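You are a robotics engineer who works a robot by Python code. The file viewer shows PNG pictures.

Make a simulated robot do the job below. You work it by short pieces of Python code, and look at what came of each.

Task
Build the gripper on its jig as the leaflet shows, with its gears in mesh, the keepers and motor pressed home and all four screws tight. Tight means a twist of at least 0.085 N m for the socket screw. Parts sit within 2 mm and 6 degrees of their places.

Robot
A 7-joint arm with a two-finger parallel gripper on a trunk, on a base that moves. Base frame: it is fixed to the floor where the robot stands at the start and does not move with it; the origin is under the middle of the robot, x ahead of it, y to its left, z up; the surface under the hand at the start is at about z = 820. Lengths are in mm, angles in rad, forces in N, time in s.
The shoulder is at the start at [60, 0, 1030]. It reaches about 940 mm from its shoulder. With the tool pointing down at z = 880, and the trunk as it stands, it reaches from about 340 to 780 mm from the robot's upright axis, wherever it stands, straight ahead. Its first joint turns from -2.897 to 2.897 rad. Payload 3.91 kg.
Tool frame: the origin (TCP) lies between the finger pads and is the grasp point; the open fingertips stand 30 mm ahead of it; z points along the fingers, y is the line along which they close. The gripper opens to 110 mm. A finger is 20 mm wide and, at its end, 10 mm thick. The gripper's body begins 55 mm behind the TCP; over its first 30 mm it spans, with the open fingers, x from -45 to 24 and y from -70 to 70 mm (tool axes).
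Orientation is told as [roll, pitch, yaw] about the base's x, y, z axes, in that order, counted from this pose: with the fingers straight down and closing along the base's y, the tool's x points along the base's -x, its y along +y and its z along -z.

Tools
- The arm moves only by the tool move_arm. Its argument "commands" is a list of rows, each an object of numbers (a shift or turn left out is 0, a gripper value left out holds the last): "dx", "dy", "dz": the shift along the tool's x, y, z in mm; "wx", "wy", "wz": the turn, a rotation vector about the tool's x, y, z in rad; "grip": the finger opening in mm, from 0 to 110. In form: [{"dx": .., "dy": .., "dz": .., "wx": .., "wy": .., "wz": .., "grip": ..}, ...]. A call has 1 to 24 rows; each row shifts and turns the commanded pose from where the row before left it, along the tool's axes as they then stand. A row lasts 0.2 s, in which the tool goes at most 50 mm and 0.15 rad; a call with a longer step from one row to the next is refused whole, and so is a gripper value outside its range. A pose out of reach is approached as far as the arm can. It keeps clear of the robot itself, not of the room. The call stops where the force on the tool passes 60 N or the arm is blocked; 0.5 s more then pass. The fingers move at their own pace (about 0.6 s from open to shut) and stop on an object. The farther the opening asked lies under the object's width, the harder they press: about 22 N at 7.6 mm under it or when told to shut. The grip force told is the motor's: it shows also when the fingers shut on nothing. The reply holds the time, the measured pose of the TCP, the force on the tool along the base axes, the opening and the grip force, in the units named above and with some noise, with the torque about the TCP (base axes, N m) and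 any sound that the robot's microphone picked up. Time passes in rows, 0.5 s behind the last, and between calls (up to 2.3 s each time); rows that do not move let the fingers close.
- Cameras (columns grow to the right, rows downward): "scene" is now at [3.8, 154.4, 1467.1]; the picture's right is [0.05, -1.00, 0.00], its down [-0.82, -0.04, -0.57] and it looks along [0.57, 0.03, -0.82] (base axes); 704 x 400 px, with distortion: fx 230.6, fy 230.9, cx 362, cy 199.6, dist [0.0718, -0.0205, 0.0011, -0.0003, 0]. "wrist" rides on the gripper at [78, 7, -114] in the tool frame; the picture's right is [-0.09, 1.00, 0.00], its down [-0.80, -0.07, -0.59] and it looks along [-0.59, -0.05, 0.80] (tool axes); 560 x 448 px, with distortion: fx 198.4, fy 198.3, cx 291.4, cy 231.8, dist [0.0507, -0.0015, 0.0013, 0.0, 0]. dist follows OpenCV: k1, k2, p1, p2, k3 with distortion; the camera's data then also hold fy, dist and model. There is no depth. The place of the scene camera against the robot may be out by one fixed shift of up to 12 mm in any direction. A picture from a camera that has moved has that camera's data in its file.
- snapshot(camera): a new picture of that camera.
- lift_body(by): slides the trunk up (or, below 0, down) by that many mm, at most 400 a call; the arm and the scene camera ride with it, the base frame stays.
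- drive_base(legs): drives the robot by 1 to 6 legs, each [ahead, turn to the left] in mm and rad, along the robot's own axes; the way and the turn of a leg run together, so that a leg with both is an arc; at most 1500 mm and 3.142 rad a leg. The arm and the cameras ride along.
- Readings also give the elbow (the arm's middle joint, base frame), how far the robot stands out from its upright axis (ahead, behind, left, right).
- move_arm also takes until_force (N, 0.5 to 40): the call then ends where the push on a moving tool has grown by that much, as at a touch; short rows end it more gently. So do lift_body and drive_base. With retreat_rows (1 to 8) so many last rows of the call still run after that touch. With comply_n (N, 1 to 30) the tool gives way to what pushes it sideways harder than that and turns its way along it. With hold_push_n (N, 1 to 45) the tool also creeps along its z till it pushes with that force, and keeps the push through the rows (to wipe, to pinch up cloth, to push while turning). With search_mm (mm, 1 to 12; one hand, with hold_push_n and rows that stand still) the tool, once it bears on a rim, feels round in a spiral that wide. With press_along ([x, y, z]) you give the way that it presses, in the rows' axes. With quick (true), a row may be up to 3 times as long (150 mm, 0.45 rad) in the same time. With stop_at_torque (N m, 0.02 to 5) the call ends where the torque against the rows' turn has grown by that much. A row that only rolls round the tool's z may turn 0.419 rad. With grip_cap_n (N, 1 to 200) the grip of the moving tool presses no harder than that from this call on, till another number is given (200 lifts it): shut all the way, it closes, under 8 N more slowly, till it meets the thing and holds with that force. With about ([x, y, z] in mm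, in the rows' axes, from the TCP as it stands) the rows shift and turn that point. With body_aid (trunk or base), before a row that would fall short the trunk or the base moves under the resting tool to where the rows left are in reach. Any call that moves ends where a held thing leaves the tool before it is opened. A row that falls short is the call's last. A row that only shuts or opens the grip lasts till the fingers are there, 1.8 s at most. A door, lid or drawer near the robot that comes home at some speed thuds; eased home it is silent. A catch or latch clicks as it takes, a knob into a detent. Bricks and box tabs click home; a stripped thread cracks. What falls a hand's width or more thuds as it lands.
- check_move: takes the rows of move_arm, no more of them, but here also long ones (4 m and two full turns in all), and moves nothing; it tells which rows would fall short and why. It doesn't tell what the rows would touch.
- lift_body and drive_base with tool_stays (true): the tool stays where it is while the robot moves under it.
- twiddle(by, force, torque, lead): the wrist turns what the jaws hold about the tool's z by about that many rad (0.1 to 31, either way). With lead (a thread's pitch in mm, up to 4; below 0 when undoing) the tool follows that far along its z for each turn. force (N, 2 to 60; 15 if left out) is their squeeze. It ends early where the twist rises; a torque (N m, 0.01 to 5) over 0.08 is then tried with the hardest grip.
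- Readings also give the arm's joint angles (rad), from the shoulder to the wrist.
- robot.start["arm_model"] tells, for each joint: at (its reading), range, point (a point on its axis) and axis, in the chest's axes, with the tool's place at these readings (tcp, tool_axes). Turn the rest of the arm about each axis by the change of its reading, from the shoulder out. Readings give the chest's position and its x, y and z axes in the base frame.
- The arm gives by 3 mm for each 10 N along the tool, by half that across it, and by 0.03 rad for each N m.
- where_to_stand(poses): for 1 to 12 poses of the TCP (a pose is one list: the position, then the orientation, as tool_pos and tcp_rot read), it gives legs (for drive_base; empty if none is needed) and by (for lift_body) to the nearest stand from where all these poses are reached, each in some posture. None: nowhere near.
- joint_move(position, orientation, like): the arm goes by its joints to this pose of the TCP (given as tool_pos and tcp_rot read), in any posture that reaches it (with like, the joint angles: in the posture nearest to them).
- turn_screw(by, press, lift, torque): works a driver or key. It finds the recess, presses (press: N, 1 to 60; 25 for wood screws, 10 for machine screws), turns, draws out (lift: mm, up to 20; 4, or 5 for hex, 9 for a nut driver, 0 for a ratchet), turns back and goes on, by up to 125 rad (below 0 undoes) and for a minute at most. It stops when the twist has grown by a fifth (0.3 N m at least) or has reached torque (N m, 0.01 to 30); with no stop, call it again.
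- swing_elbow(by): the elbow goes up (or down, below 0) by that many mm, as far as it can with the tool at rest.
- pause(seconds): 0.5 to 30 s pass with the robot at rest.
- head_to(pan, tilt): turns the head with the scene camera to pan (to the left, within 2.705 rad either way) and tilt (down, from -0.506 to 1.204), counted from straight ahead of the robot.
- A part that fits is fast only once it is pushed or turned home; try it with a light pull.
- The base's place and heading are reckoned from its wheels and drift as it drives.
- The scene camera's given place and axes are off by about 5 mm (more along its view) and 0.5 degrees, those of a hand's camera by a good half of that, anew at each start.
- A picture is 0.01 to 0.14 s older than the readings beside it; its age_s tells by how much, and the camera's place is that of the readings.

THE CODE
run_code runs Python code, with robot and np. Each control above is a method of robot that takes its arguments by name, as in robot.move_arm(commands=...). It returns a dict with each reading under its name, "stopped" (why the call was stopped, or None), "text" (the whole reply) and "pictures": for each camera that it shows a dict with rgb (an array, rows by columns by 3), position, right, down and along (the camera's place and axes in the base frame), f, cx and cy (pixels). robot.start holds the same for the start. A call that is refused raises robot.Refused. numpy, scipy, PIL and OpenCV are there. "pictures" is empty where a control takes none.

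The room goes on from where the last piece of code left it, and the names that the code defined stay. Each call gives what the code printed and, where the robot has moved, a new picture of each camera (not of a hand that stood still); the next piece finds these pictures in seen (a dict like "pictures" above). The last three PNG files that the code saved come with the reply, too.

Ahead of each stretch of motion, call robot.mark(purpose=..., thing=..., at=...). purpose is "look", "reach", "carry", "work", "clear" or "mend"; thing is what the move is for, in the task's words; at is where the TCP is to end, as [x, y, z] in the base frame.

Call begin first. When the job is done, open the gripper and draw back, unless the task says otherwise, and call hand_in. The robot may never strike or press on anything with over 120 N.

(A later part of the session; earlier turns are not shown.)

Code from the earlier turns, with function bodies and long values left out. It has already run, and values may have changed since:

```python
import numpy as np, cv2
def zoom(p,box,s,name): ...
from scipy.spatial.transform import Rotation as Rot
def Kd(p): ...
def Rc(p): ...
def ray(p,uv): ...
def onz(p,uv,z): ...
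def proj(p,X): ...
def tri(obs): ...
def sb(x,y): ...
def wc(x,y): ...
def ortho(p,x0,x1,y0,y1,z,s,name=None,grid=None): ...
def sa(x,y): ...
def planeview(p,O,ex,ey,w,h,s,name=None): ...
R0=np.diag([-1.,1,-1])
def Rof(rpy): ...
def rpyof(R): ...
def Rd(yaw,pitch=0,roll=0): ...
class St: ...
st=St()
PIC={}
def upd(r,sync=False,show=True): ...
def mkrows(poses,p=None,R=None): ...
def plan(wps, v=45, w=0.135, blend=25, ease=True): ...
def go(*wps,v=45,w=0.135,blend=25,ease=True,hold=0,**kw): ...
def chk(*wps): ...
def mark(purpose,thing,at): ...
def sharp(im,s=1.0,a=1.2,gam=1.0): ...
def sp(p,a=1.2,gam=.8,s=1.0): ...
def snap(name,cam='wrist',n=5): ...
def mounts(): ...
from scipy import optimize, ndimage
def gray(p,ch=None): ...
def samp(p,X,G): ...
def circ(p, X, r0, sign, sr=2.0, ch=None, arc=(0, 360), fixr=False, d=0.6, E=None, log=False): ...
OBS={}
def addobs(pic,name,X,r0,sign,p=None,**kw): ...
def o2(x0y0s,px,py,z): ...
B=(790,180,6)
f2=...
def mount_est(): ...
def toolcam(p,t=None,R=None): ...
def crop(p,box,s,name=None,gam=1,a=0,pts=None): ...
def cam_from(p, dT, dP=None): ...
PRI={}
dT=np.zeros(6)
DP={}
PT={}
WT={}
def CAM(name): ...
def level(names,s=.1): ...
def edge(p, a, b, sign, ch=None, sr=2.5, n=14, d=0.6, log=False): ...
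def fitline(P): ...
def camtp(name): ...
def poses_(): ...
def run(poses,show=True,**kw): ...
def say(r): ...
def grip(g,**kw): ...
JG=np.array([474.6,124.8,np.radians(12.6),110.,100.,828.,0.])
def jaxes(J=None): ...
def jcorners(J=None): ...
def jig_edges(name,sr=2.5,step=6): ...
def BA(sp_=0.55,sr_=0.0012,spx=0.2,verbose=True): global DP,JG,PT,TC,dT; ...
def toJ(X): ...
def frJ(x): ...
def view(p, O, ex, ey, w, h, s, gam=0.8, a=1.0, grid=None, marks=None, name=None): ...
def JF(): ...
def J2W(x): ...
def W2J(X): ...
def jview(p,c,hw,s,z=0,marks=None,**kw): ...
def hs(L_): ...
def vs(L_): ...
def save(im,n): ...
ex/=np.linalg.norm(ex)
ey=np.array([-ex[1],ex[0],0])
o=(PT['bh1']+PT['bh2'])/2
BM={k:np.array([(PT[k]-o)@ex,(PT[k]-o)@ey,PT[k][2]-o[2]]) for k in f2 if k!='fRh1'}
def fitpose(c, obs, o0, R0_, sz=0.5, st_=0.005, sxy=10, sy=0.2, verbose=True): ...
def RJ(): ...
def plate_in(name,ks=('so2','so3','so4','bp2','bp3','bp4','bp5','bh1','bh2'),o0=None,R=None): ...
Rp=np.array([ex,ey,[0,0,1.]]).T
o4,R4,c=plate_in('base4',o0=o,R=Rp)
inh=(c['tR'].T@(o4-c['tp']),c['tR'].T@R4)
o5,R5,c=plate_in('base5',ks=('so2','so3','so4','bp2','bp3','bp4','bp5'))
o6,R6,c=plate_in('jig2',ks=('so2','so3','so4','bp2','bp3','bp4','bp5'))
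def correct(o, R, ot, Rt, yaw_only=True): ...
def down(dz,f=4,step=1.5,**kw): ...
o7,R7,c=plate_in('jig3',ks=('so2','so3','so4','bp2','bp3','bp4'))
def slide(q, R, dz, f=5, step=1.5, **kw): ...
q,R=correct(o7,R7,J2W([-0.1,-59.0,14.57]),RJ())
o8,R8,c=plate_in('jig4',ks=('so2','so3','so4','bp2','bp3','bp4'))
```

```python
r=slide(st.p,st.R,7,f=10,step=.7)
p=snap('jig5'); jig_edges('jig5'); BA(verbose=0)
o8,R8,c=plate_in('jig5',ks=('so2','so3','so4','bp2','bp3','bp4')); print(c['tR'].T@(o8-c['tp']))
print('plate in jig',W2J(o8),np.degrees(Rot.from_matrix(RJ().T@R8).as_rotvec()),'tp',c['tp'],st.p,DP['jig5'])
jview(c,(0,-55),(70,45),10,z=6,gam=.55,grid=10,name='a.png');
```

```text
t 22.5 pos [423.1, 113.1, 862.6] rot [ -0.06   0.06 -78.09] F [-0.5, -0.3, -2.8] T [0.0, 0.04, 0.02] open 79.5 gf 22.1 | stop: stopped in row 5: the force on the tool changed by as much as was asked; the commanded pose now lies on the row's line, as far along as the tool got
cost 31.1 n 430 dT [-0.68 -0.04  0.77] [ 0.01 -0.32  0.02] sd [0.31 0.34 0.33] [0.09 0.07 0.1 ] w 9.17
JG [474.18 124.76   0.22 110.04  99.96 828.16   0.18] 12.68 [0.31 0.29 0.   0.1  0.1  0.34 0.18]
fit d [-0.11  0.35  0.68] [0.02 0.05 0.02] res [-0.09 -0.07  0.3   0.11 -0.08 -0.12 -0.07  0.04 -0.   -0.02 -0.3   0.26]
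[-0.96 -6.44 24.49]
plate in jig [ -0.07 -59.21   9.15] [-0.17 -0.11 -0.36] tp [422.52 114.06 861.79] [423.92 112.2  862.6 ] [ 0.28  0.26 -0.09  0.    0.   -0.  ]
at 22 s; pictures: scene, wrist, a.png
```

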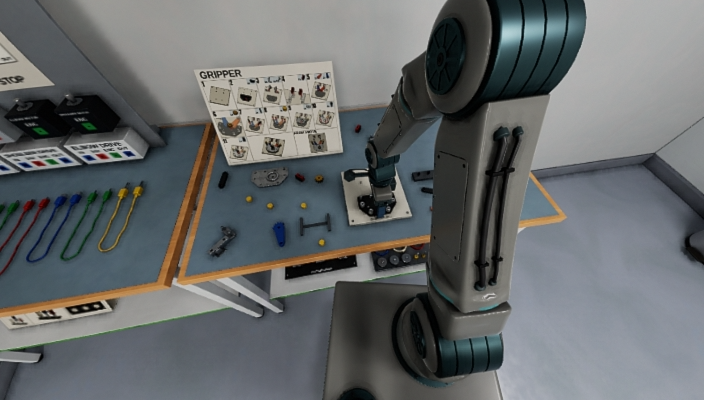

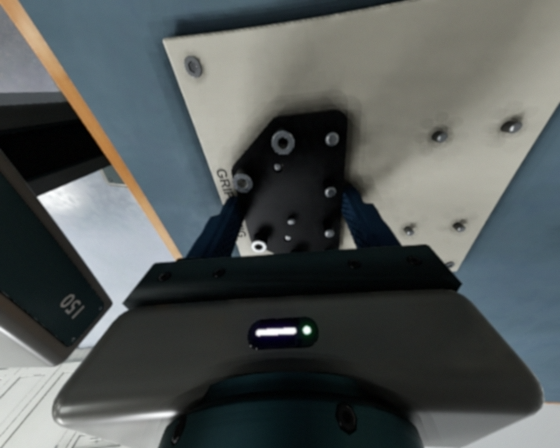

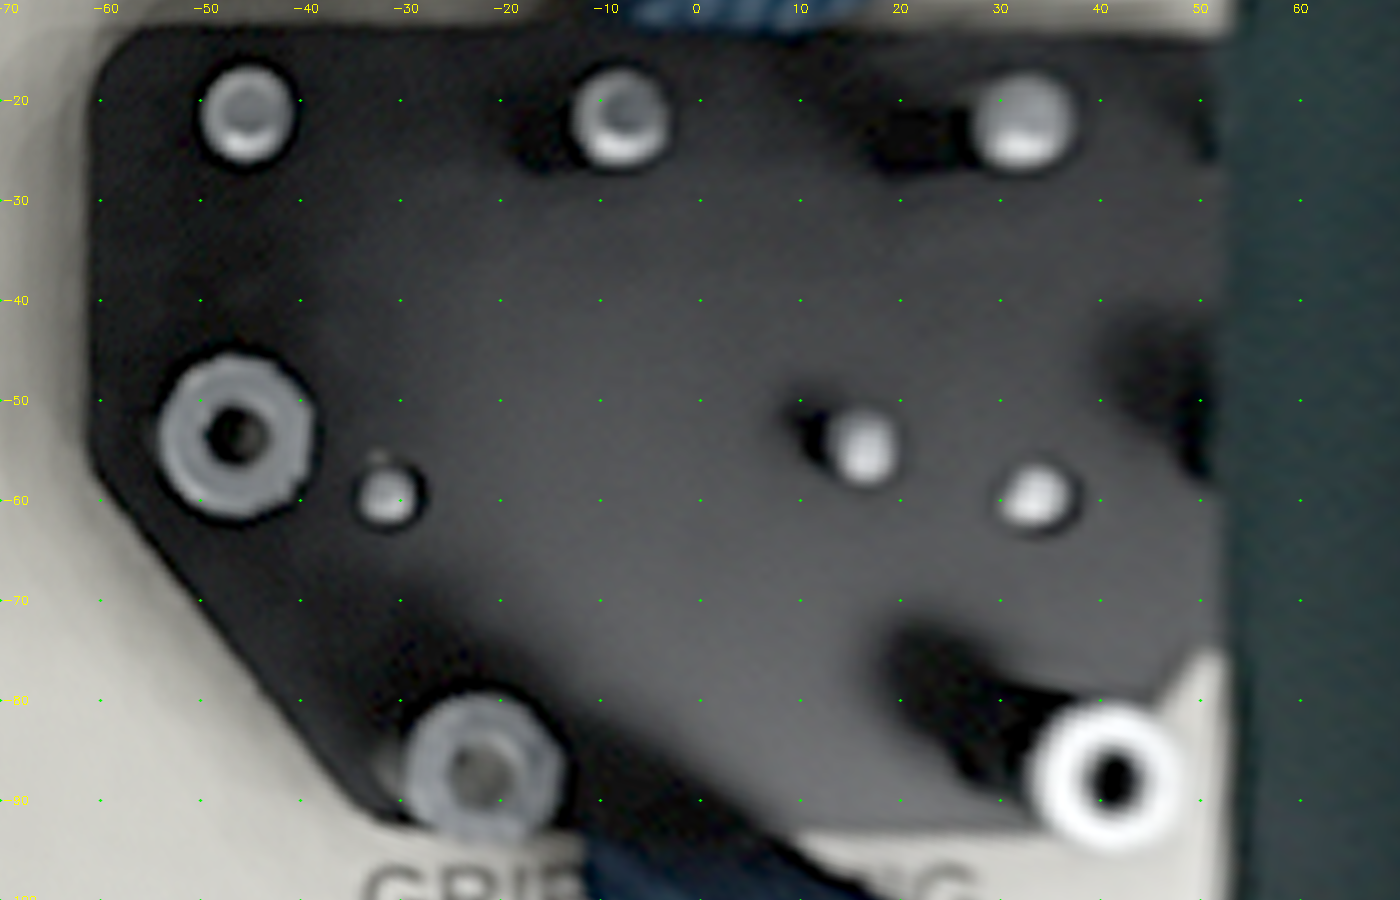

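```python
mark('clear','base plate',st.p+[0,0,50])
grip(92)
p=snap('jig6'); jig_edges('jig6'); BA(verbose=0)
o8,R8,c=plate_in('jig6',ks=('so2','so3','so4','bp2','bp3','bp4')); print(c['tR'].T@(o8-c['tp']))
print('plate in jig',W2J(o8),np.degrees(Rot.from_matrix(RJ().T@R8).as_rotvec()),'tp',c['tp'],st.p,DP['jig6'])
jview(c,(0,-55),(70,45),10,z=6,gam=.55,grid=10,name='a.png');
```

```text
t 23.6 pos [421.7, 112.9, 861.9] rot [ -0.06  -0.06 -78.09] F [-0.3, -0.6, 1.4] T [-0.05, 0.08, -0.01] open 92.0 gf 0.1 | stop: None
    ['mean force: [-0.16, 0.12, 0.06]']
cost 34.6 n 484 dT [-0.68  0.02  0.8 ] [ 0.02 -0.33  0.04] sd [0.3  0.33 0.33] [0.08 0.07 0.1 ] w 9.16
JG [474.13 124.86   0.22 110.05  99.96 828.16   0.19] 12.67 [0.29 0.29 0.   0.1  0.1  0.34 0.18]
fit d [-0.19  1.25  0.85] [-0.    0.07  0.07] res [-0.01 -0.06  0.18  0.04 -0.05 -0.1  -0.15  0.   -0.11  0.11 -0.31  0.29]
[-0.06 -6.34 24.33]
plate in jig [ -0.07 -59.12   9.21] [-0.17 -0.12 -0.28] tp [422.63 113.3  861.7 ] [423.92 112.2  862.6 ] [ 0.4  -0.78 -0.25 -0.    0.   -0.  ]
at 24 s; pictures: scene, wrist, a.png
```

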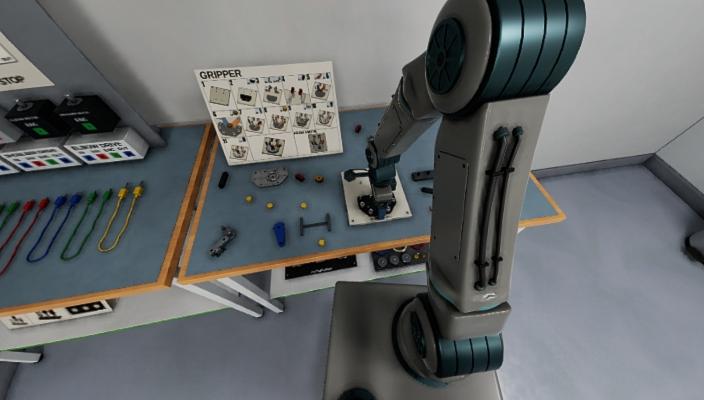

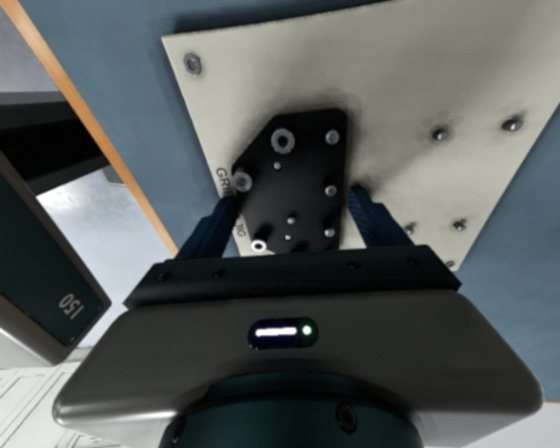

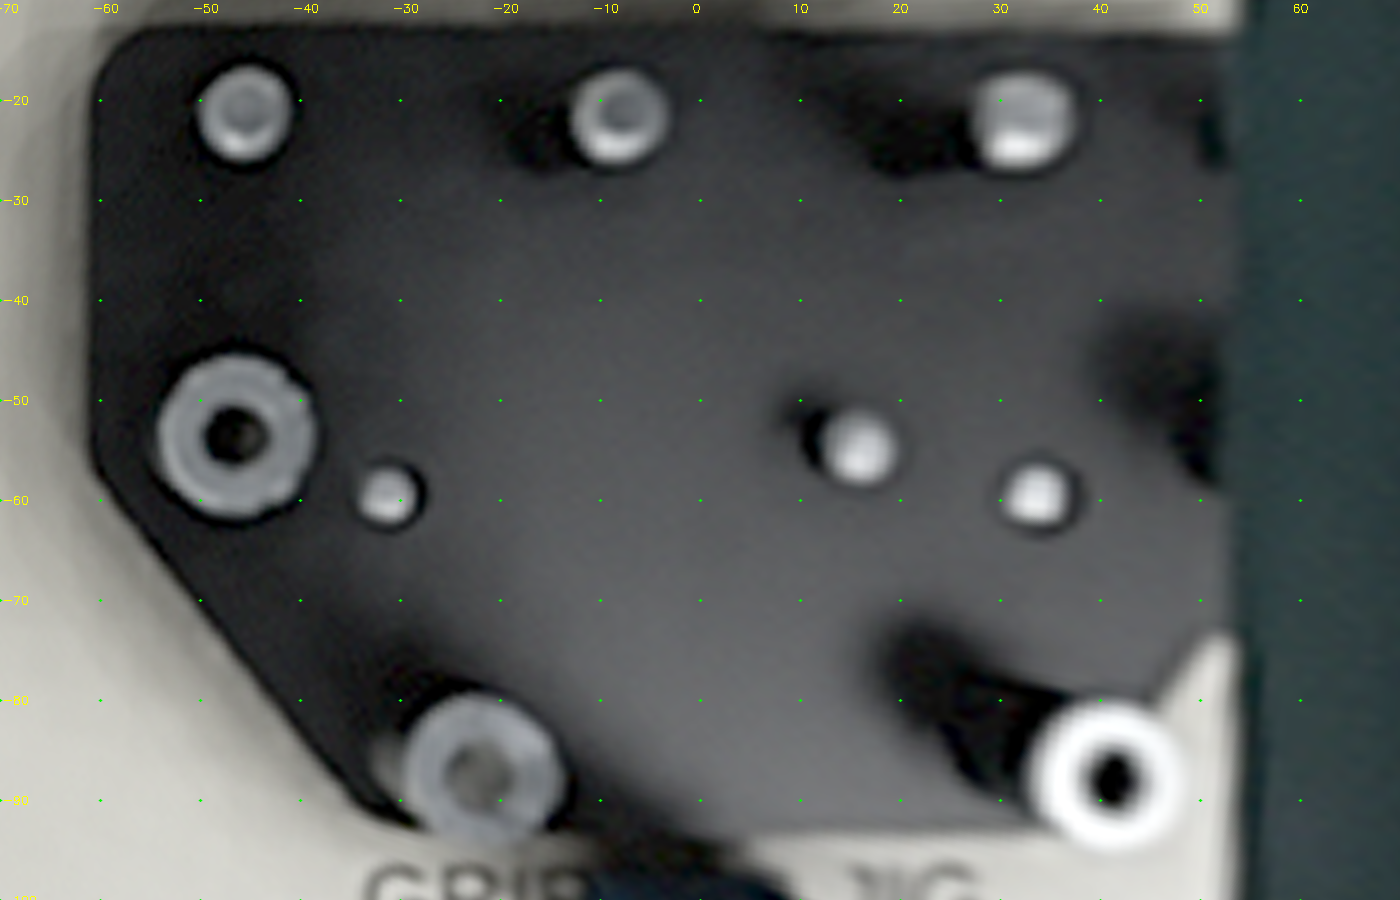

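```python
PLO,PLR=o8,R8
c=CAM('base2'); h2,_,_=circ(c,onz(c,proj(PIC['base2'],o2(B,211,345,826)),836),2.7,1); h1,_,_=circ(c,onz(c,OBS[('base2','fRh1')],836),2.7,1); print(h1,h2,np.linalg.norm(h2-h1),np.degrees(np.arctan2(*(h2-h1)[1::-1])))
ang=np.degrees(np.arctan2(*(h2-h1)[1::-1])); d=(h2-h1)/np.linalg.norm(h2-h1)
q=np.r_[(h2-3*d)[:2],895]
chk((st.p+[0,0,45],),((570,120,915),Rd(-120)),(q,Rd(ang-180)))
mark('reach','finger',np.r_[q[:2],856])
go((st.p+[0,0,48],None),((570,120,915),Rd(-120),45),(q,Rd(ang-180)),blend=35)
p=snap('fl1'); print(st.r['joint angles'])
ortho(sp(CAM('fl1'),gam=.8),660,830,60,250,836,7,'a.png',10);
```

```text
[689.16 120.91 836.  ] [726.7  134.05 836.  ] 39.77627202140439 19.301592945623636
every row is in reach
t 26.8 pos [722.4, 134.1, 893.3] rot [  -0.11   -0.11 -160.71] F [-1.4, -0.4, -0.1] T [-0.02, -0.01, -0.02] open 44.6 gf 0.1 | stop: None
[-0.286, 1.004, -0.19, 0.986, 0.176, 1.169, 2.916]
at 27 s; pictures: scene, wrist, a.png
```

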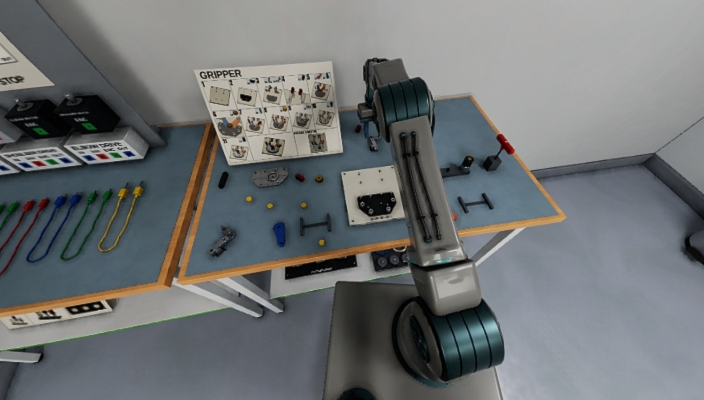

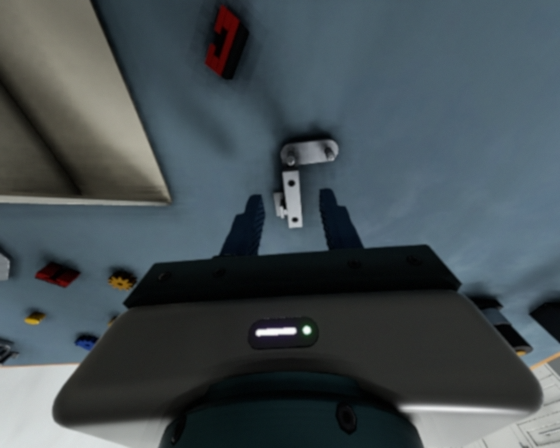

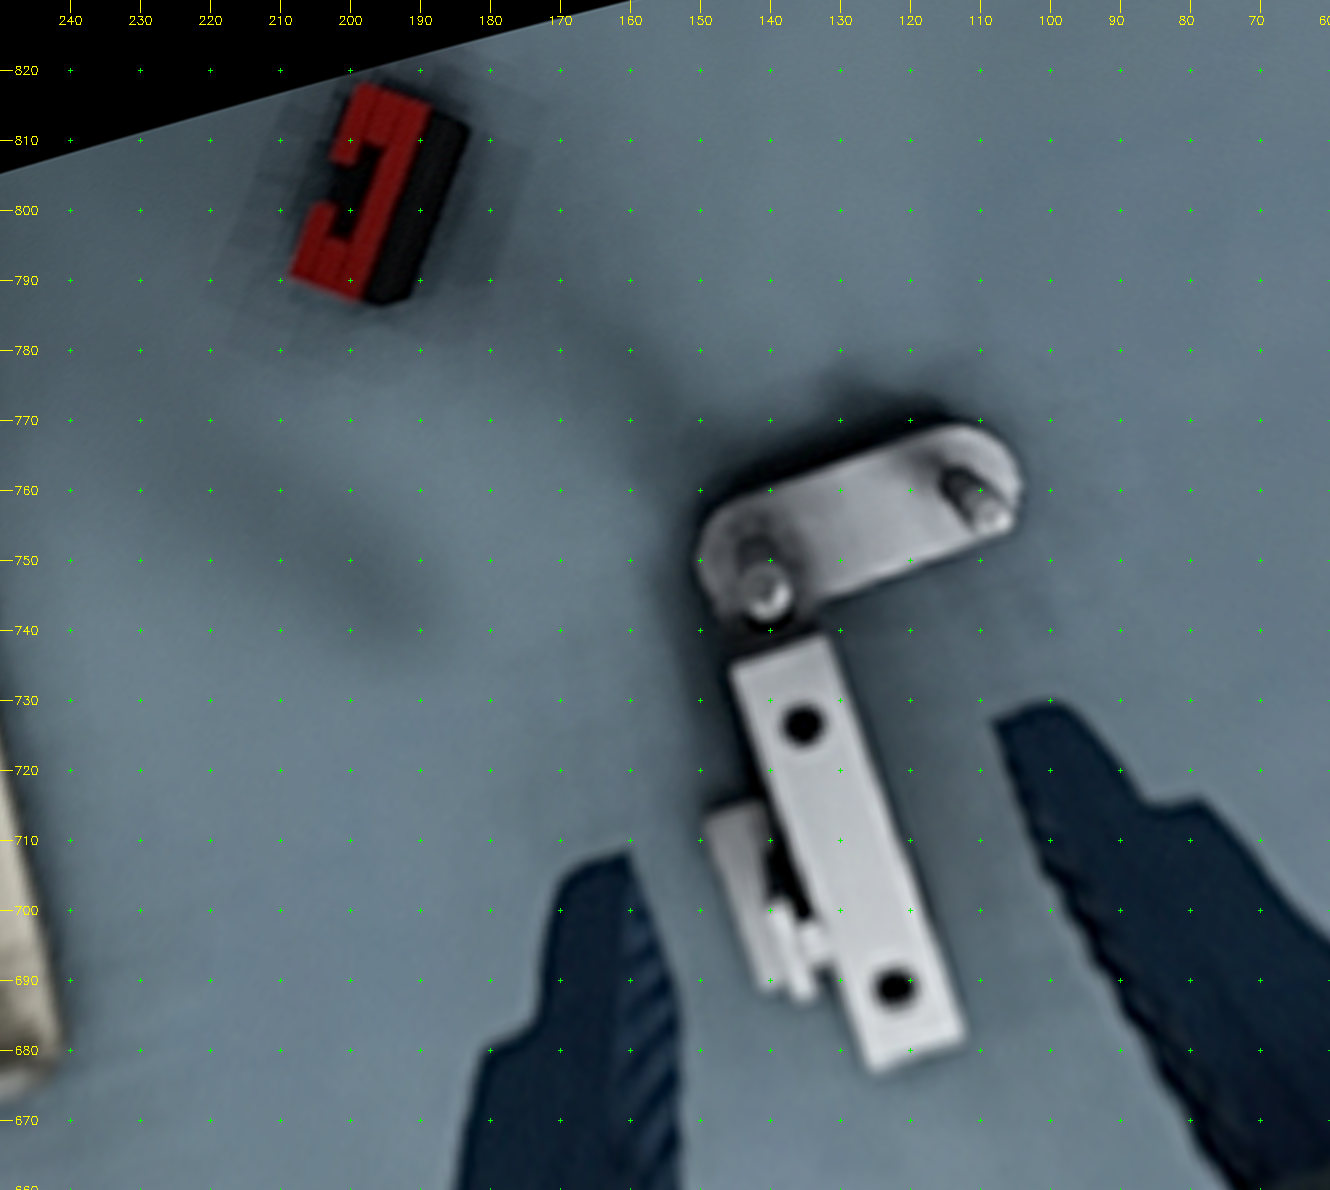

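```python
c=CAM('fl1')
addobs('fl1','fRh1',(689,122.2,836),2.7,1,p=c,sr=1); addobs('fl1','fRh2',(726.5,135.3,836),2.7,1,p=c,sr=1)
addobs('base2','fRh2',h2,2.7,1,p=CAM('base2'),sr=1); addobs('base5','fRh2',h2,2.7,1,p=CAM('base5'),sr=2); addobs('base4','fRh2',h2,2.7,1,p=CAM('base4'),sr=2)
PRI['fl']=level(['fRh1','fRh2'])
PRI['jig']=lambda d:[(d['J'][3]-110)/2,(d['J'][4]-100)/2]
BA(verbose=2)
print(np.linalg.norm(PT['fRh1']-PT['fRh2']),np.linalg.norm(PT['bh1']-PT['bh2']))
```

```text
fl1 fRh1 [688.87 122.16 836.  ] r 2.77 s 7.0 [294.51 219.31]
fl1 fRh2 [726.43 135.29 836.  ] r 2.91 s 7.1 [291.03 182.87]
base2 fRh2 [726.7  134.05 836.  ] r 2.79 s 5.1 [429.32 238.55]
base5 fRh2 [726.77 134.1  836.  ] r 2.69 s 4.9 [417.38 224.54]
base4 fRh2 [726.18 133.77 836.  ] r 2.72 s 5.0 [444.75 254.66]
cost 35.5 n 491 dT [-0.57 -0.04  0.56] [-0.02 -0.33  0.02] sd [0.3  0.35 0.44] [0.09 0.07 0.1 ] w 9.18
JG [474.14 125.02   0.22 110.21  99.92 828.35   0.17] 12.68 [0.36 0.34 0.   0.63 0.48 0.95 0.21]
base1 [0.02 0.17 0.02] [0.01 0.01 0.02] rms 0.09 edge  []
base2 [ 0.31 -0.   -1.06] [-0.04 -0.01  0.01] rms 0.09 edge  []
base3 [-1.01 -0.6   0.69] [ 0.03  0.01 -0.03] rms 0.06 edge  []
base4 [-0.44 -0.11 -0.09] [-0.  0.  0.] rms 0.09 edge  []
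base5 [-0.17  0.86  0.29] [0.02 0.   0.01] rms 0.04 edge  []
fl1 [ 0.46 -0.29 -0.18] [-0.   -0.01  0.  ] rms 0.04 edge  []
jig1 [-0.09 -0.17 -0.43] [-0.01  0.01  0.01] rms 0.2 edge (80, np.float64(0.06)) []
jig2 [-0.17 -0.17 -0.08] [-0.01  0.02  0.03] rms 0.09 edge (70, np.float64(0.07)) []
jig3 [0.55 0.28 0.53] [-0.02 -0.02  0.01] rms  edge (57, np.float64(0.07)) []
jig4 [0.1  0.42 0.02] [ 0.01  0.01 -0.01] rms  edge (51, np.float64(0.05)) []
jig5 [0.09 0.34 0.03] [ 0.01  0.01 -0.01] rms  edge (51, np.float64(0.04)) []
jig6 [ 0.3  -0.84 -0.17] [-0.02  0.   -0.02] rms  edge (54, np.float64(0.04)) []
w0 [-0.21  0.08  0.18] [ 0.   -0.01  0.  ] rms 0.26 edge (52, np.float64(0.04)) []
ft [-0.06 -0.13  0.23 -0.23 -0.32  0.76 -0.57  0.55]
bh1 [733.74  -1.39 825.34] [0.92 0.34 1.39]
bh2 [671.41 -15.51 825.34] [0.5  0.34 1.39]
bp1 [743.33  35.49 841.52] [1.4  0.71 1.77]
bp2 [711.88  28.48 841.51] [1.11 0.6  1.75]
bp3 [677.96  20.97 841.52] [0.76 0.53 1.75]
bp4 [646.62  13.9  841.51] [0.47 0.46 1.76]
bp5 [711.75  -1.36 830.19] [1.98 0.49 3.46]
fRh1 [689.25 121.69 835.61] [0.35 0.44 0.69]
fRh2 [726.85 134.93 835.62] [0.41 0.47 0.69]
jFL [550.31 231.98 829.46] [0.57 0.42 0.76]
jFR [589.88  60.78 829.46] [0.35 0.35 0.75]
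jNL [359.45 189.56 829.47] [0.48 0.4  0.76]
jNR [398.41  17.23 829.47] [0.5  0.6  0.76]
so1 [749.5    8.32 838.58] [0.94 0.37 1.23]
so2 [734.67 -25.46 838.57] [0.88 0.39 1.23]
so3 [680.26 -37.68 838.57] [0.54 0.43 1.23]
so4 [652.54 -13.39 838.57] [0.4  0.33 1.23]
39.87131864915049 63.90310544928218
at 27 s; pictures: none, as the robot has not moved
```

```python
h1,h2=PT['fRh1'],PT['fRh2']; d=(h1-h2); d[2]=0; d/=np.linalg.norm(d)
def yawof(R): return np.degrees(rpyof(R)[2])
def aim(name,pos,R):
    # commanded pose so that the true tool gets to pos,R, given the offset seen in picture name
    c=CAM(name); p0,Rc0=PIC[name]['cmd']; w=Rot.from_matrix(Rc0@c['tR'].T).as_rotvec()
    return np.array(pos,float)+(p0-c['tp']),Rot.from_rotvec([0,0,w[2]]).as_matrix()@R
ang=np.degrees(np.arctan2(d[1],d[0])); print(ang, CAM('fl1')['tp']-st.p)
q,R=aim('fl1',np.r_[(h2+6*d)[:2],857.5],Rd(ang))
# finger model: origin at the near hole on the beam's top, Y to the tip, X to the right
FLo=h2.copy(); FLR=np.array([[d[1],-d[0],0],d,[0,0,1]]).T
mark('reach','finger',q)
ps=plan([(q,R,30)],v=25); ps+=[(q,R,0)]
run(ps)
p=snap('fl2')
mark('carry','finger',J2W([-38.1,53.6,38]))
go((st.p+[0,0,35],None))
p=snap('fl3')
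a=crop(PIC['fl2'],(220,130,380,270),5,gam=.8,a=1); b=crop(PIC['fl3'],(220,130,380,270),5,gam=.8,a=1); save(hs([a,b]),'a.png')
```

```text
-160.5989745435554 [-1.11  0.87 -1.08]
t 28.3 pos [719.6, 132.3, 857.3] rot [  -0.11   -0.11 -160.71] F [0.6, -0.3, 0.1] T [-0.01, 0.01, 0.0] open 13.7 gf 21.6 | stop: None
t 29.3 pos [720.3, 133.4, 891.5] rot [  -0.11   -0.11 -160.71] F [0.0, -1.0, -0.6] T [0.0, 0.01, 0.02] open 13.7 gf 21.7 | stop: None
at 29 s; pictures: scene, wrist, a.png
```

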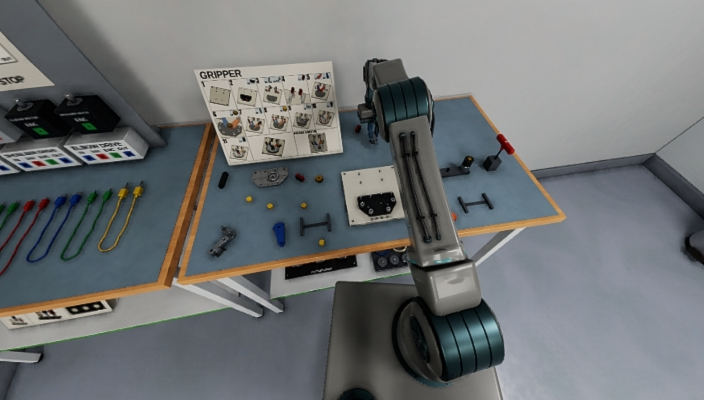

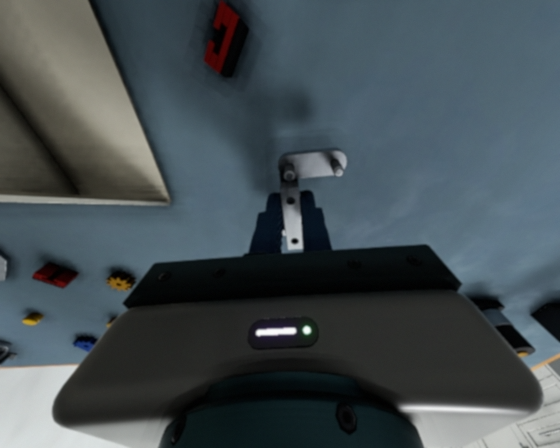

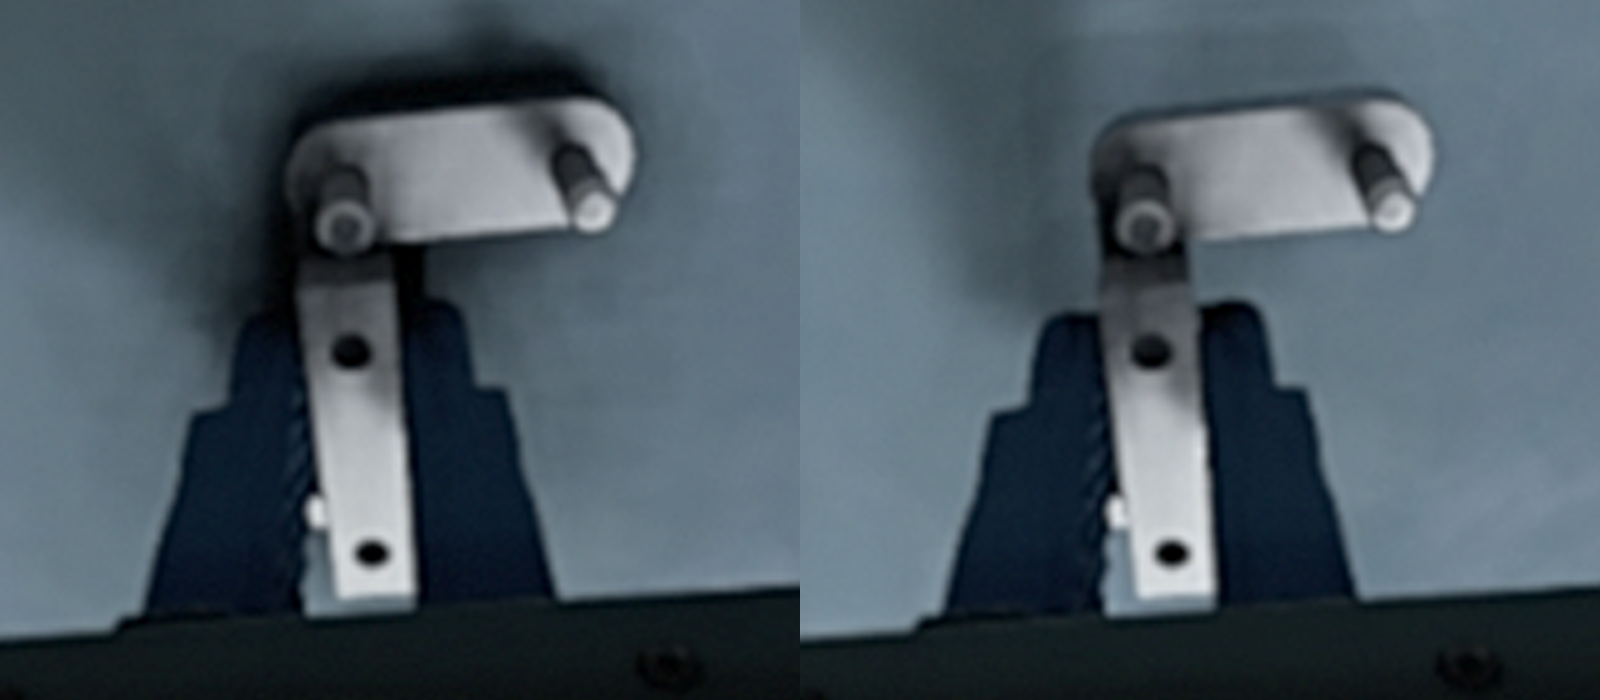

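```python
def fin_in(name,zt,guess):
    # two holes on a plane at tool depth zt; returns their world places
    c=CAM(name); out=[]
    for g_ in guess:
        X=c['tp']+c['tR']@np.r_[g_[:2],zt]; Y,r,s=circ(c,X,2.8,1,sr=1.5); out.append(Y)
    return np.array(out),c
zt=CAM('fl2')['tp'][2]-835.6; print(zt)
H,c=fin_in('fl2',zt,[(6,0),(-34,0)]); Ht=(H-c['tp'])@c['tR']; print(H,Ht,np.linalg.norm(H[0]-H[1]),h2,h1)
H,c=fin_in('fl3',zt,Ht); Ht=(H-c['tp'])@c['tR']; print(Ht,np.linalg.norm(H[0]-H[1]))
def pose2(a,b):
    d=np.array(b,float)-a; d[2]=0; d/=np.linalg.norm(d); return np.array(a,float),np.array([[d[1],-d[0],0],d,[0,0,1]]).T
def tool_for(Ht,A,B):
    # level tool pose that puts the two held points (tool axes) on A,B (their midpoints agree)
    Ht=np.array(Ht,float); v=R0@(Ht[1]-Ht[0]); w=np.array(B)-A
    R=Rd(np.degrees(np.arctan2(w[1],w[0])-np.arctan2(v[1],v[0]))); return (np.array(A)+B)/2-R@Ht.mean(0),R
FLT=np.array([[-38.1,47.6,16],[-38.1,87.6,16]])
q,R=tool_for(Ht,*J2W(FLT+[0,0,13])); print(q,yawof(R))
chk(((640,150,900),Rd(-75)),(q,R))
go(((650,150,903),Rd(-85)),(q+[0,0,22],R),(q,R),blend=25)
p=snap('fl4'); jig_edges('fl4'); print(st.r['joint angles'])
jview(CAM('fl4'),(0,20),(110,100),6,z=0,gam=.7,grid=10,name='a.png');
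```

```text
21.511289792923435
[[726.49 134.63 835.58]
 [689.04 121.48 835.71]] [[  5.9    0.04  21.51]
 [-33.8    0.07  21.51]] 39.69731815004512 [726.85 134.93 835.62] [689.25 121.69 835.61]
[[  5.87   0.05  21.51]
 [-33.81   0.07  21.51]] 39.67556954160309
[518.11 173.91 878.86] 12.663711290665148
every row is in reach
t 32.4 pos [624.2, 156.3, 900.7] rot [  0.    -0.17 -67.15] F [-0.4, 0.3, -0.6] T [-0.02, 0.04, -0.02] open 13.7 gf 22.3 | stop: None
t 35.2 pos [517.9, 176.2, 877.1] rot [ 0.    0.11 12.83] F [0.5, -0.3, 1.0] T [-0.03, -0.01, -0.01] open 13.7 gf 22.1 | stop: None
[0.033, 0.639, 0.522, 1.878, -0.45, 0.749, 0.518]
at 35 s; pictures: scene, wrist, a.png
```

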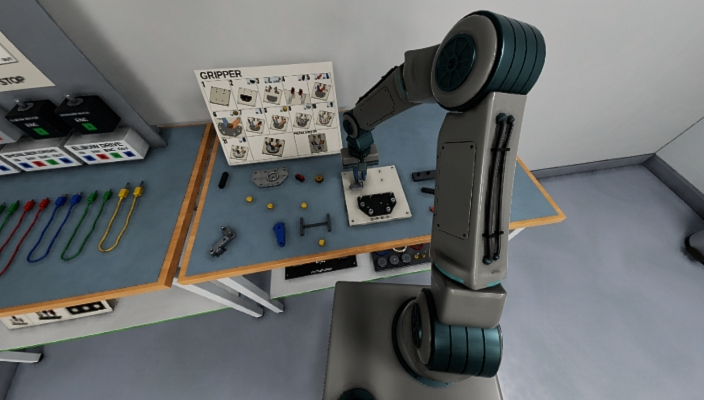

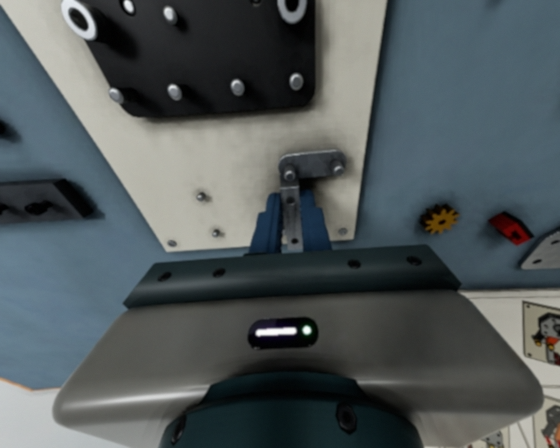

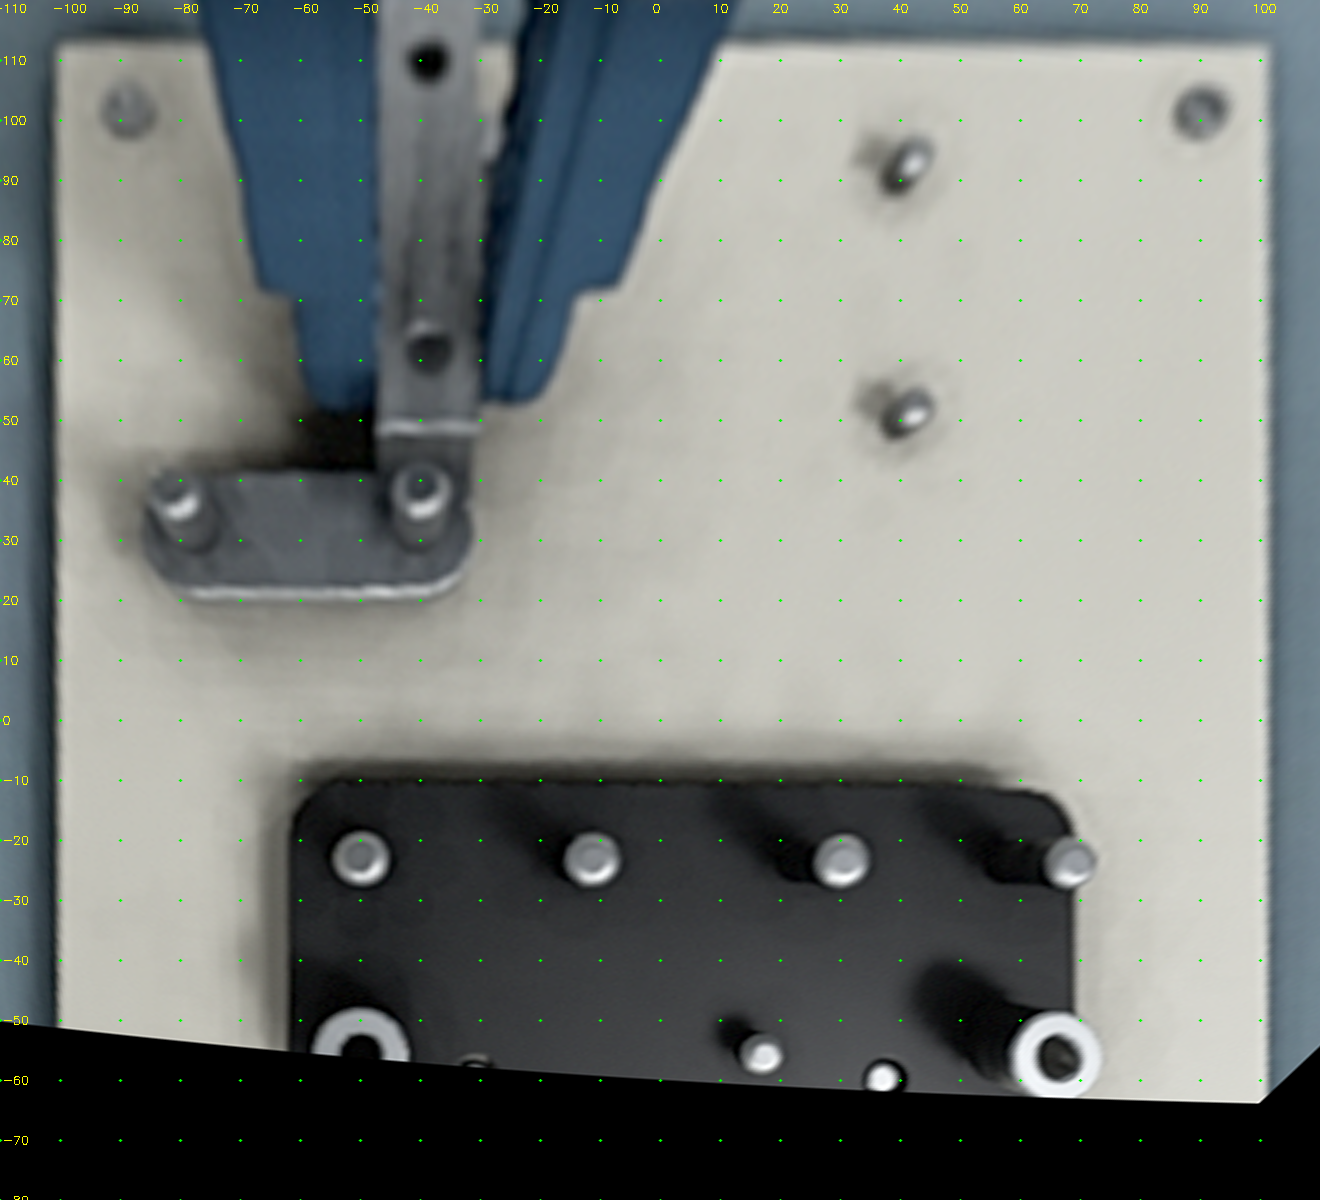

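```python
jig_edges('fl4',sr=4.5)
c=CAM('fl4'); addobs('fl4','jFR',J2W([90,101,0]),4.4,1,p=c); WT[('fl4','jFR')]=.5
for k,xy in (('so1',(66,-56)),):
    addobs('fl4','J'+k,J2W([*xy,0]),3,1,p=c,sr=1)
c6=CAM('jig6')
for k,xy in (('bp1',(68.3,-23.6)),('bp2',(30.2,-23.4)),('bp3',(-11.3,-23.2)),('bp4',(-50,-23)),('bp5',(17,-56))):
    addobs('fl4','J'+k,J2W([*xy,0]),4.2 if k!='bp5' else 3,-1,p=c,sr=1); WT[('fl4','J'+k)]=.3
    if k!='bp1': addobs('jig6','J'+k,PLO+PLR@BM[k],3.5 if k!='bp5' else 3,-1,p=c6,sr=1); WT[('jig6','J'+k)]=.3
BA(verbose=2)
for k in PT:
    if k[0]=='J': print(k,W2J(PT[k]))
```

```text
fl4 jFR [592.53  59.44 828.35] r 4.51 s 4.8 [171.76 242.93]
fl4 Jso1 [433.76  47.92 828.35] r 3.94 s 10.8 [78.23 19.07]
fl4 Jbp1 [464.98  52.88 828.35] r 2.93 s 5.1 [114.79  93.24]
fl4 Jbp2 [458.03  90.41 828.35] r 4.11 s 7.6 [174.4   92.13]
jig6 Jbp2 [453.56 102.23 853.46] r 3.75 s 6.2 [329.25 232.42]
fl4 Jbp3 [449.15 131.03 828.35] r 4.14 s 7.5 [237.18  87.32]
jig6 Jbp3 [446.17 136.45 853.39] r 3.73 s 5.9 [330.32 190.37]
fl4 Jbp4 [440.83 168.66 828.35] r 4.23 s 7.4 [295.88  81.5 ]
jig6 Jbp4 [439.35 168.06 853.31] r 3.65 s 6.5 [331.93 136.94]
fl4 Jbp5 [423.03  95.63 828.35] r 2.28 s 9.7 [168.14  12.99]
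jig6 Jbp5 [422.97 101.89 842.15] r 2.28 s 6.6 [289.74 220.76]
cost 41.3 n 569 dT [-0.43  0.11  0.39] [ 0.01 -0.33  0.02] sd [0.28 0.33 0.45] [0.08 0.07 0.09] w 9.2
JG [474.26 125.1    0.22 110.06 100.   828.7    0.18] 12.69 [0.33 0.32 0.   0.54 0.45 0.84 0.2 ]
base1 [0.03 0.15 0.03] [0.01 0.01 0.02] rms 0.09 edge  []
base2 [ 0.32 -0.06 -1.06] [-0.04 -0.01  0.01] rms 0.09 edge  []
base3 [-0.99 -0.67  0.67] [ 0.03  0.01 -0.03] rms 0.06 edge  []
base4 [-0.42 -0.16 -0.13] [-0.  0.  0.] rms 0.1 edge  []
base5 [-0.16  0.81  0.31] [0.02 0.   0.01] rms 0.04 edge  []
fl1 [ 0.3  -0.18 -0.14] [-0.   -0.01  0.  ] rms 0.04 edge  []
fl4 [-0.89 -0.11 -1.  ] [-0.02  0.03 -0.02] rms 0.08 edge (72, np.float64(0.04)) []
jig1 [-0.06 -0.15 -0.08] [-0.    0.01  0.  ] rms 0.16 edge (80, np.float64(0.06)) []
jig2 [-0.03 -0.14 -0.07] [-0.02  0.01  0.03] rms 0.08 edge (70, np.float64(0.07)) []
jig3 [0.69 0.32 0.57] [-0.02 -0.02  0.01] rms  edge (57, np.float64(0.07)) []
jig4 [0.24 0.45 0.06] [ 0.01  0.   -0.01] rms  edge (51, np.float64(0.05)) []
jig5 [0.22 0.37 0.07] [ 0.01  0.   -0.  ] rms  edge (51, np.float64(0.04)) []
jig6 [ 0.45 -0.8  -0.13] [-0.02  0.   -0.01] rms 0.11 edge (54, np.float64(0.04)) []
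w0 [-0.12  0.12  0.33] [ 0.   -0.02 -0.  ] rms 0.25 edge (52, np.float64(0.04)) []
ft [-0.04 -0.08  0.25 -0.18 -0.5   0.87 -0.74  0.66]
Jbp2 [454.32 101.65 852.34] [0.58 1.37 2.47]
Jbp3 [446.8  136.11 852.19] [0.47 0.77 2.24]
Jbp4 [439.76 168.1  852.52] [0.41 0.41 2.03]
Jbp5 [423.37 101.17 840.81] [0.42 1.34 2.64]
bh1 [733.63  -1.4  825.41] [0.91 0.34 1.38]
bh2 [671.28 -15.53 825.41] [0.49 0.33 1.39]
bp1 [743.22  35.5  841.59] [1.4  0.71 1.76]
bp2 [711.76  28.49 841.59] [1.11 0.6  1.75]
bp3 [677.82  20.97 841.59] [0.75 0.52 1.75]
bp4 [646.47  13.9  841.58] [0.47 0.46 1.76]
bp5 [711.63  -1.37 830.26] [1.97 0.48 3.46]
fRh1 [689.12 121.76 835.6 ] [0.32 0.42 0.68]
fRh2 [726.76 135.01 835.61] [0.38 0.45 0.68]
jFL [550.37 232.17 829.69] [0.46 0.36 0.66]
jFR [589.73  60.71 829.68] [0.31 0.29 0.65]
jNL [359.6  189.73 829.7 ] [0.45 0.39 0.66]
jNR [398.25  17.11 829.7 ] [0.42 0.55 0.66]
so1 [749.39   8.32 838.67] [0.93 0.37 1.23]
so2 [734.57 -25.48 838.66] [0.88 0.39 1.23]
so3 [680.14 -37.71 838.66] [0.54 0.42 1.23]
so4 [652.4  -13.41 838.66] [0.39 0.32 1.23]
Jbp2 [ 18.5  -24.6   23.64]
Jbp3 [-16.77 -24.37  23.5 ]
Jbp4 [-49.53 -24.21  23.83]
Jbp5 [ 12.17 -54.9   12.11]
at 35 s; pictures: none, as the robot has not moved
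```

```python
pg=[(-38.1,47.6),(38.1,47.6),(-38.1,87.6),(38.1,87.6)]
save(vs([hs([jview(CAM(n),c,8,20,grid=2,gam=1,marks=[((c[0],c[1],0),2.8),((c[0],c[1],6),2.0,(0,255,255))]) for c in pg]) for n in ('jig1','jig6','jig2','fl4')]),'a.png')
H,c=fin_in('fl4',zt,Ht); print((H-c['tp'])@c['tR'],W2J(H),c['tp']-st.p)
```

```text
[[  6.69  -0.01  21.51]
 [-33.75   0.06  21.51]] [[-39.93  45.28  26.92]
 [-40.05  85.72  26.78]] [-1.85  1.57 -1.76]
at 35 s; pictures: a.png
```

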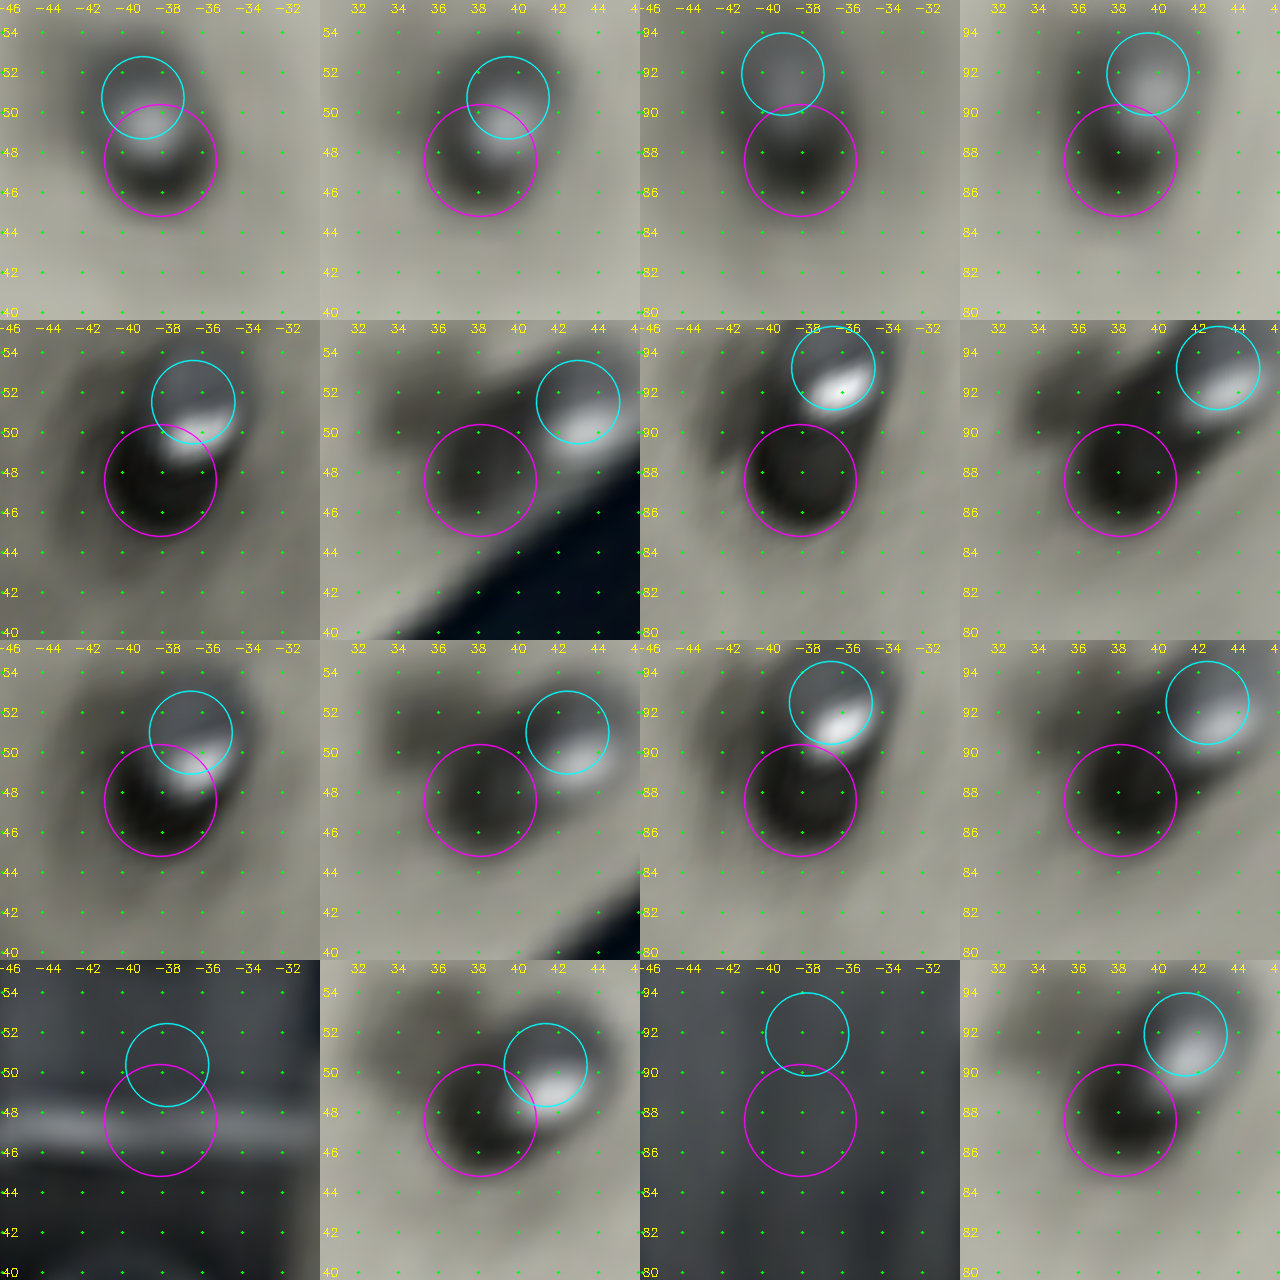

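```python
def reg(name,sr=3.5,sp_=.6,sr_=.0012,verbose=True,extra=None):
    # register one picture on the jig (jig and mount fixed)
    for it in range(2):
        E=jig_edges(name,sr=sr if it==0 else 2)
        K,d=Kd(PIC[name]); n=cv2.undistortPointsIter(np.array([u for _,u in E]).reshape(-1,1,2),K,d,None,None,(3,50,1e-9)).reshape(-1,2)
        ii=np.array([i for i,_ in E]); n=np.c_[n,np.ones(len(n))]; C=jcorners()
        def f(dp,det=False):
            q=cam_from(PIC[name],dT,dp); Cc=(C-q['position'])@np.array([q['right'],q['down'],q['along']]).T; N=np.cross(Cc,np.roll(Cc,-1,0)); N/=np.linalg.norm(N[:,:2],axis=1,keepdims=True)
            e=198.4*(N[ii]*n).sum(1)-JG[6]
            if det: return e
            r=[e/.3,dp[:3]/sp_,dp[3:]/sr_]
            if extra: r.append(((proj(q,np.array([x for x,_ in extra]))-np.array([u for _,u in extra]))/.25).ravel())
            return np.concatenate(r)
        o=optimize.least_squares(f,DP.get(name,np.zeros(6)),loss='soft_l1',x_scale=[1,1,1,.003,.003,.003]); DP[name]=o.x
    sd=np.sqrt(np.diag(np.linalg.inv(o.jac.T@o.jac)))
    if verbose: print('reg',name,np.bincount(ii,minlength=4),'med',np.median(np.abs(f(o.x,True))).round(2),'dp',o.x[:3],np.degrees(o.x[3:]),'sd',sd[:3],'tp-cmd',CAM(name)['tp']-PIC[name]['cmd'][0])
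    return CAM(name)
def held(name,Ht): c=CAM(name); return c['tp']+np.array(Ht)@c['tR'].T
def trim(H,T,gain=1):
    # commanded pose that takes two held points H (world) to T (world)
    a,Ra=pose2(H[0],H[1]); b,Rb=pose2(T[0],T[1]); w=Rot.from_matrix(Rb@Ra.T).as_rotvec(); d=np.mean(T,0)-np.mean(H,0)
    print('   off (jig axes)',-RJ().T@d,'yaw',-np.degrees(w[2]).round(2))
    D=Rot.from_rotvec(w*gain).as_matrix(); m=np.mean(H,0); d[:2]*=gain
    return m+d+D@(st.p-m),D@st.R
zt=CAM('fl2')['tp'][2]-835.6
H,c=fin_in('fl3',zt,Ht); Ht=(H-c['tp'])@c['tR']; print(Ht)
FLT=np.array([[-38.05,47.7,16],[-38.05,87.7,16]])
q,R=trim(held('fl4',Ht),J2W(FLT+[0,0,8.5]))
go((q,R),v=10)
snap('fl5'); reg('fl5'); q,R=trim(held('fl5',Ht),J2W(FLT+[0,0,8.5]))
```

```text
[[  5.94   0.13  21.51]
 [-33.78   0.15  21.51]]
   off (jig axes) [-2.05 -1.81  2.35] yaw 0.1
t 35.9 pos [519.1, 173.6, 874.0] rot [ 0.    0.   12.72] F [-0.4, 0.1, -0.7] T [0.01, 0.01, -0.01] open 13.7 gf 22.0 | stop: None
reg fl5 [27 18 26  0] med 0.04 dp [ 0.56  0.49 -0.2 ] [-0.02  0.01  0.05] sd [0.17 0.11 0.11] tp-cmd [-2.4   1.34 -2.52]
   off (jig axes) [ 0.12 -0.53 -0.72] yaw 0.02
at 36 s; pictures: scene, wrist
```

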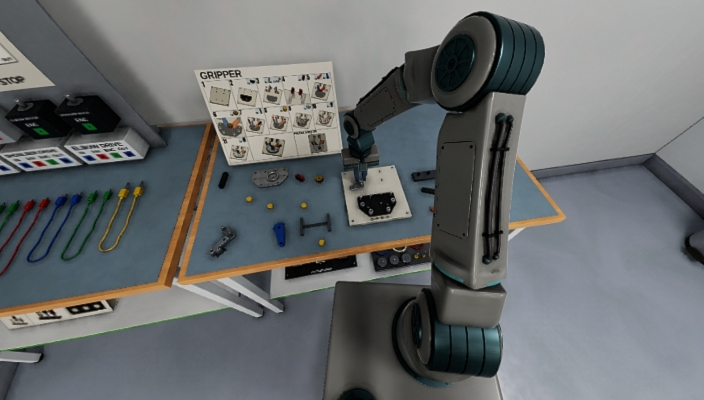

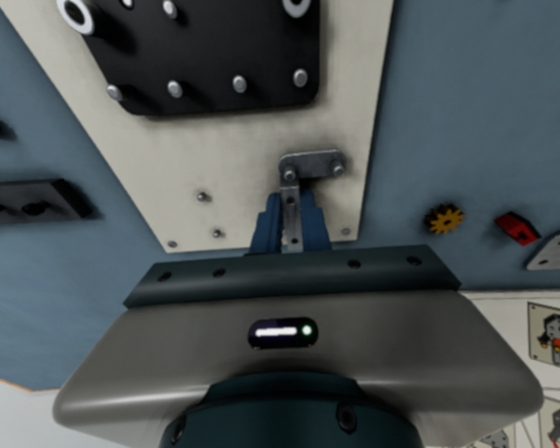

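```python
q[2]=st.p[2]
r=slide(q,R,12,f=6,step=1.2)
snap('fl6'); c=reg('fl6'); trim(held('fl6',Ht),J2W(FLT)); print(c['tp'])
save(hs([crop(PIC['fl5'],(220,130,380,270),5,gam=.8,a=1),crop(PIC['fl6'],(220,130,380,270),5,gam=.8,a=1)]),'a.png')
```

```text
t 37.8 pos [517.3, 173.5, 867.9] rot [-0.06  0.29 12.78] F [-0.6, -1.1, 0.4] T [-0.02, 0.03, 0.02] open 13.7 gf 21.5 | stop: stopped in row 7: the force on the tool changed by as much as was asked; the commanded pose now lies on the row's line, as far along as the tool got
reg fl6 [26 19 26  0] med 0.04 dp [ 0.31 -2.16  0.18] [-0.04  0.02 -0.01] sd [0.16 0.12 0.12] tp-cmd [-2.67  1.24  1.58]
   off (jig axes) [ 0.05 -0.38  3.2 ] yaw 0.05
[518.14 173.8  869.48]
at 38 s; pictures: scene, wrist, a.png
```

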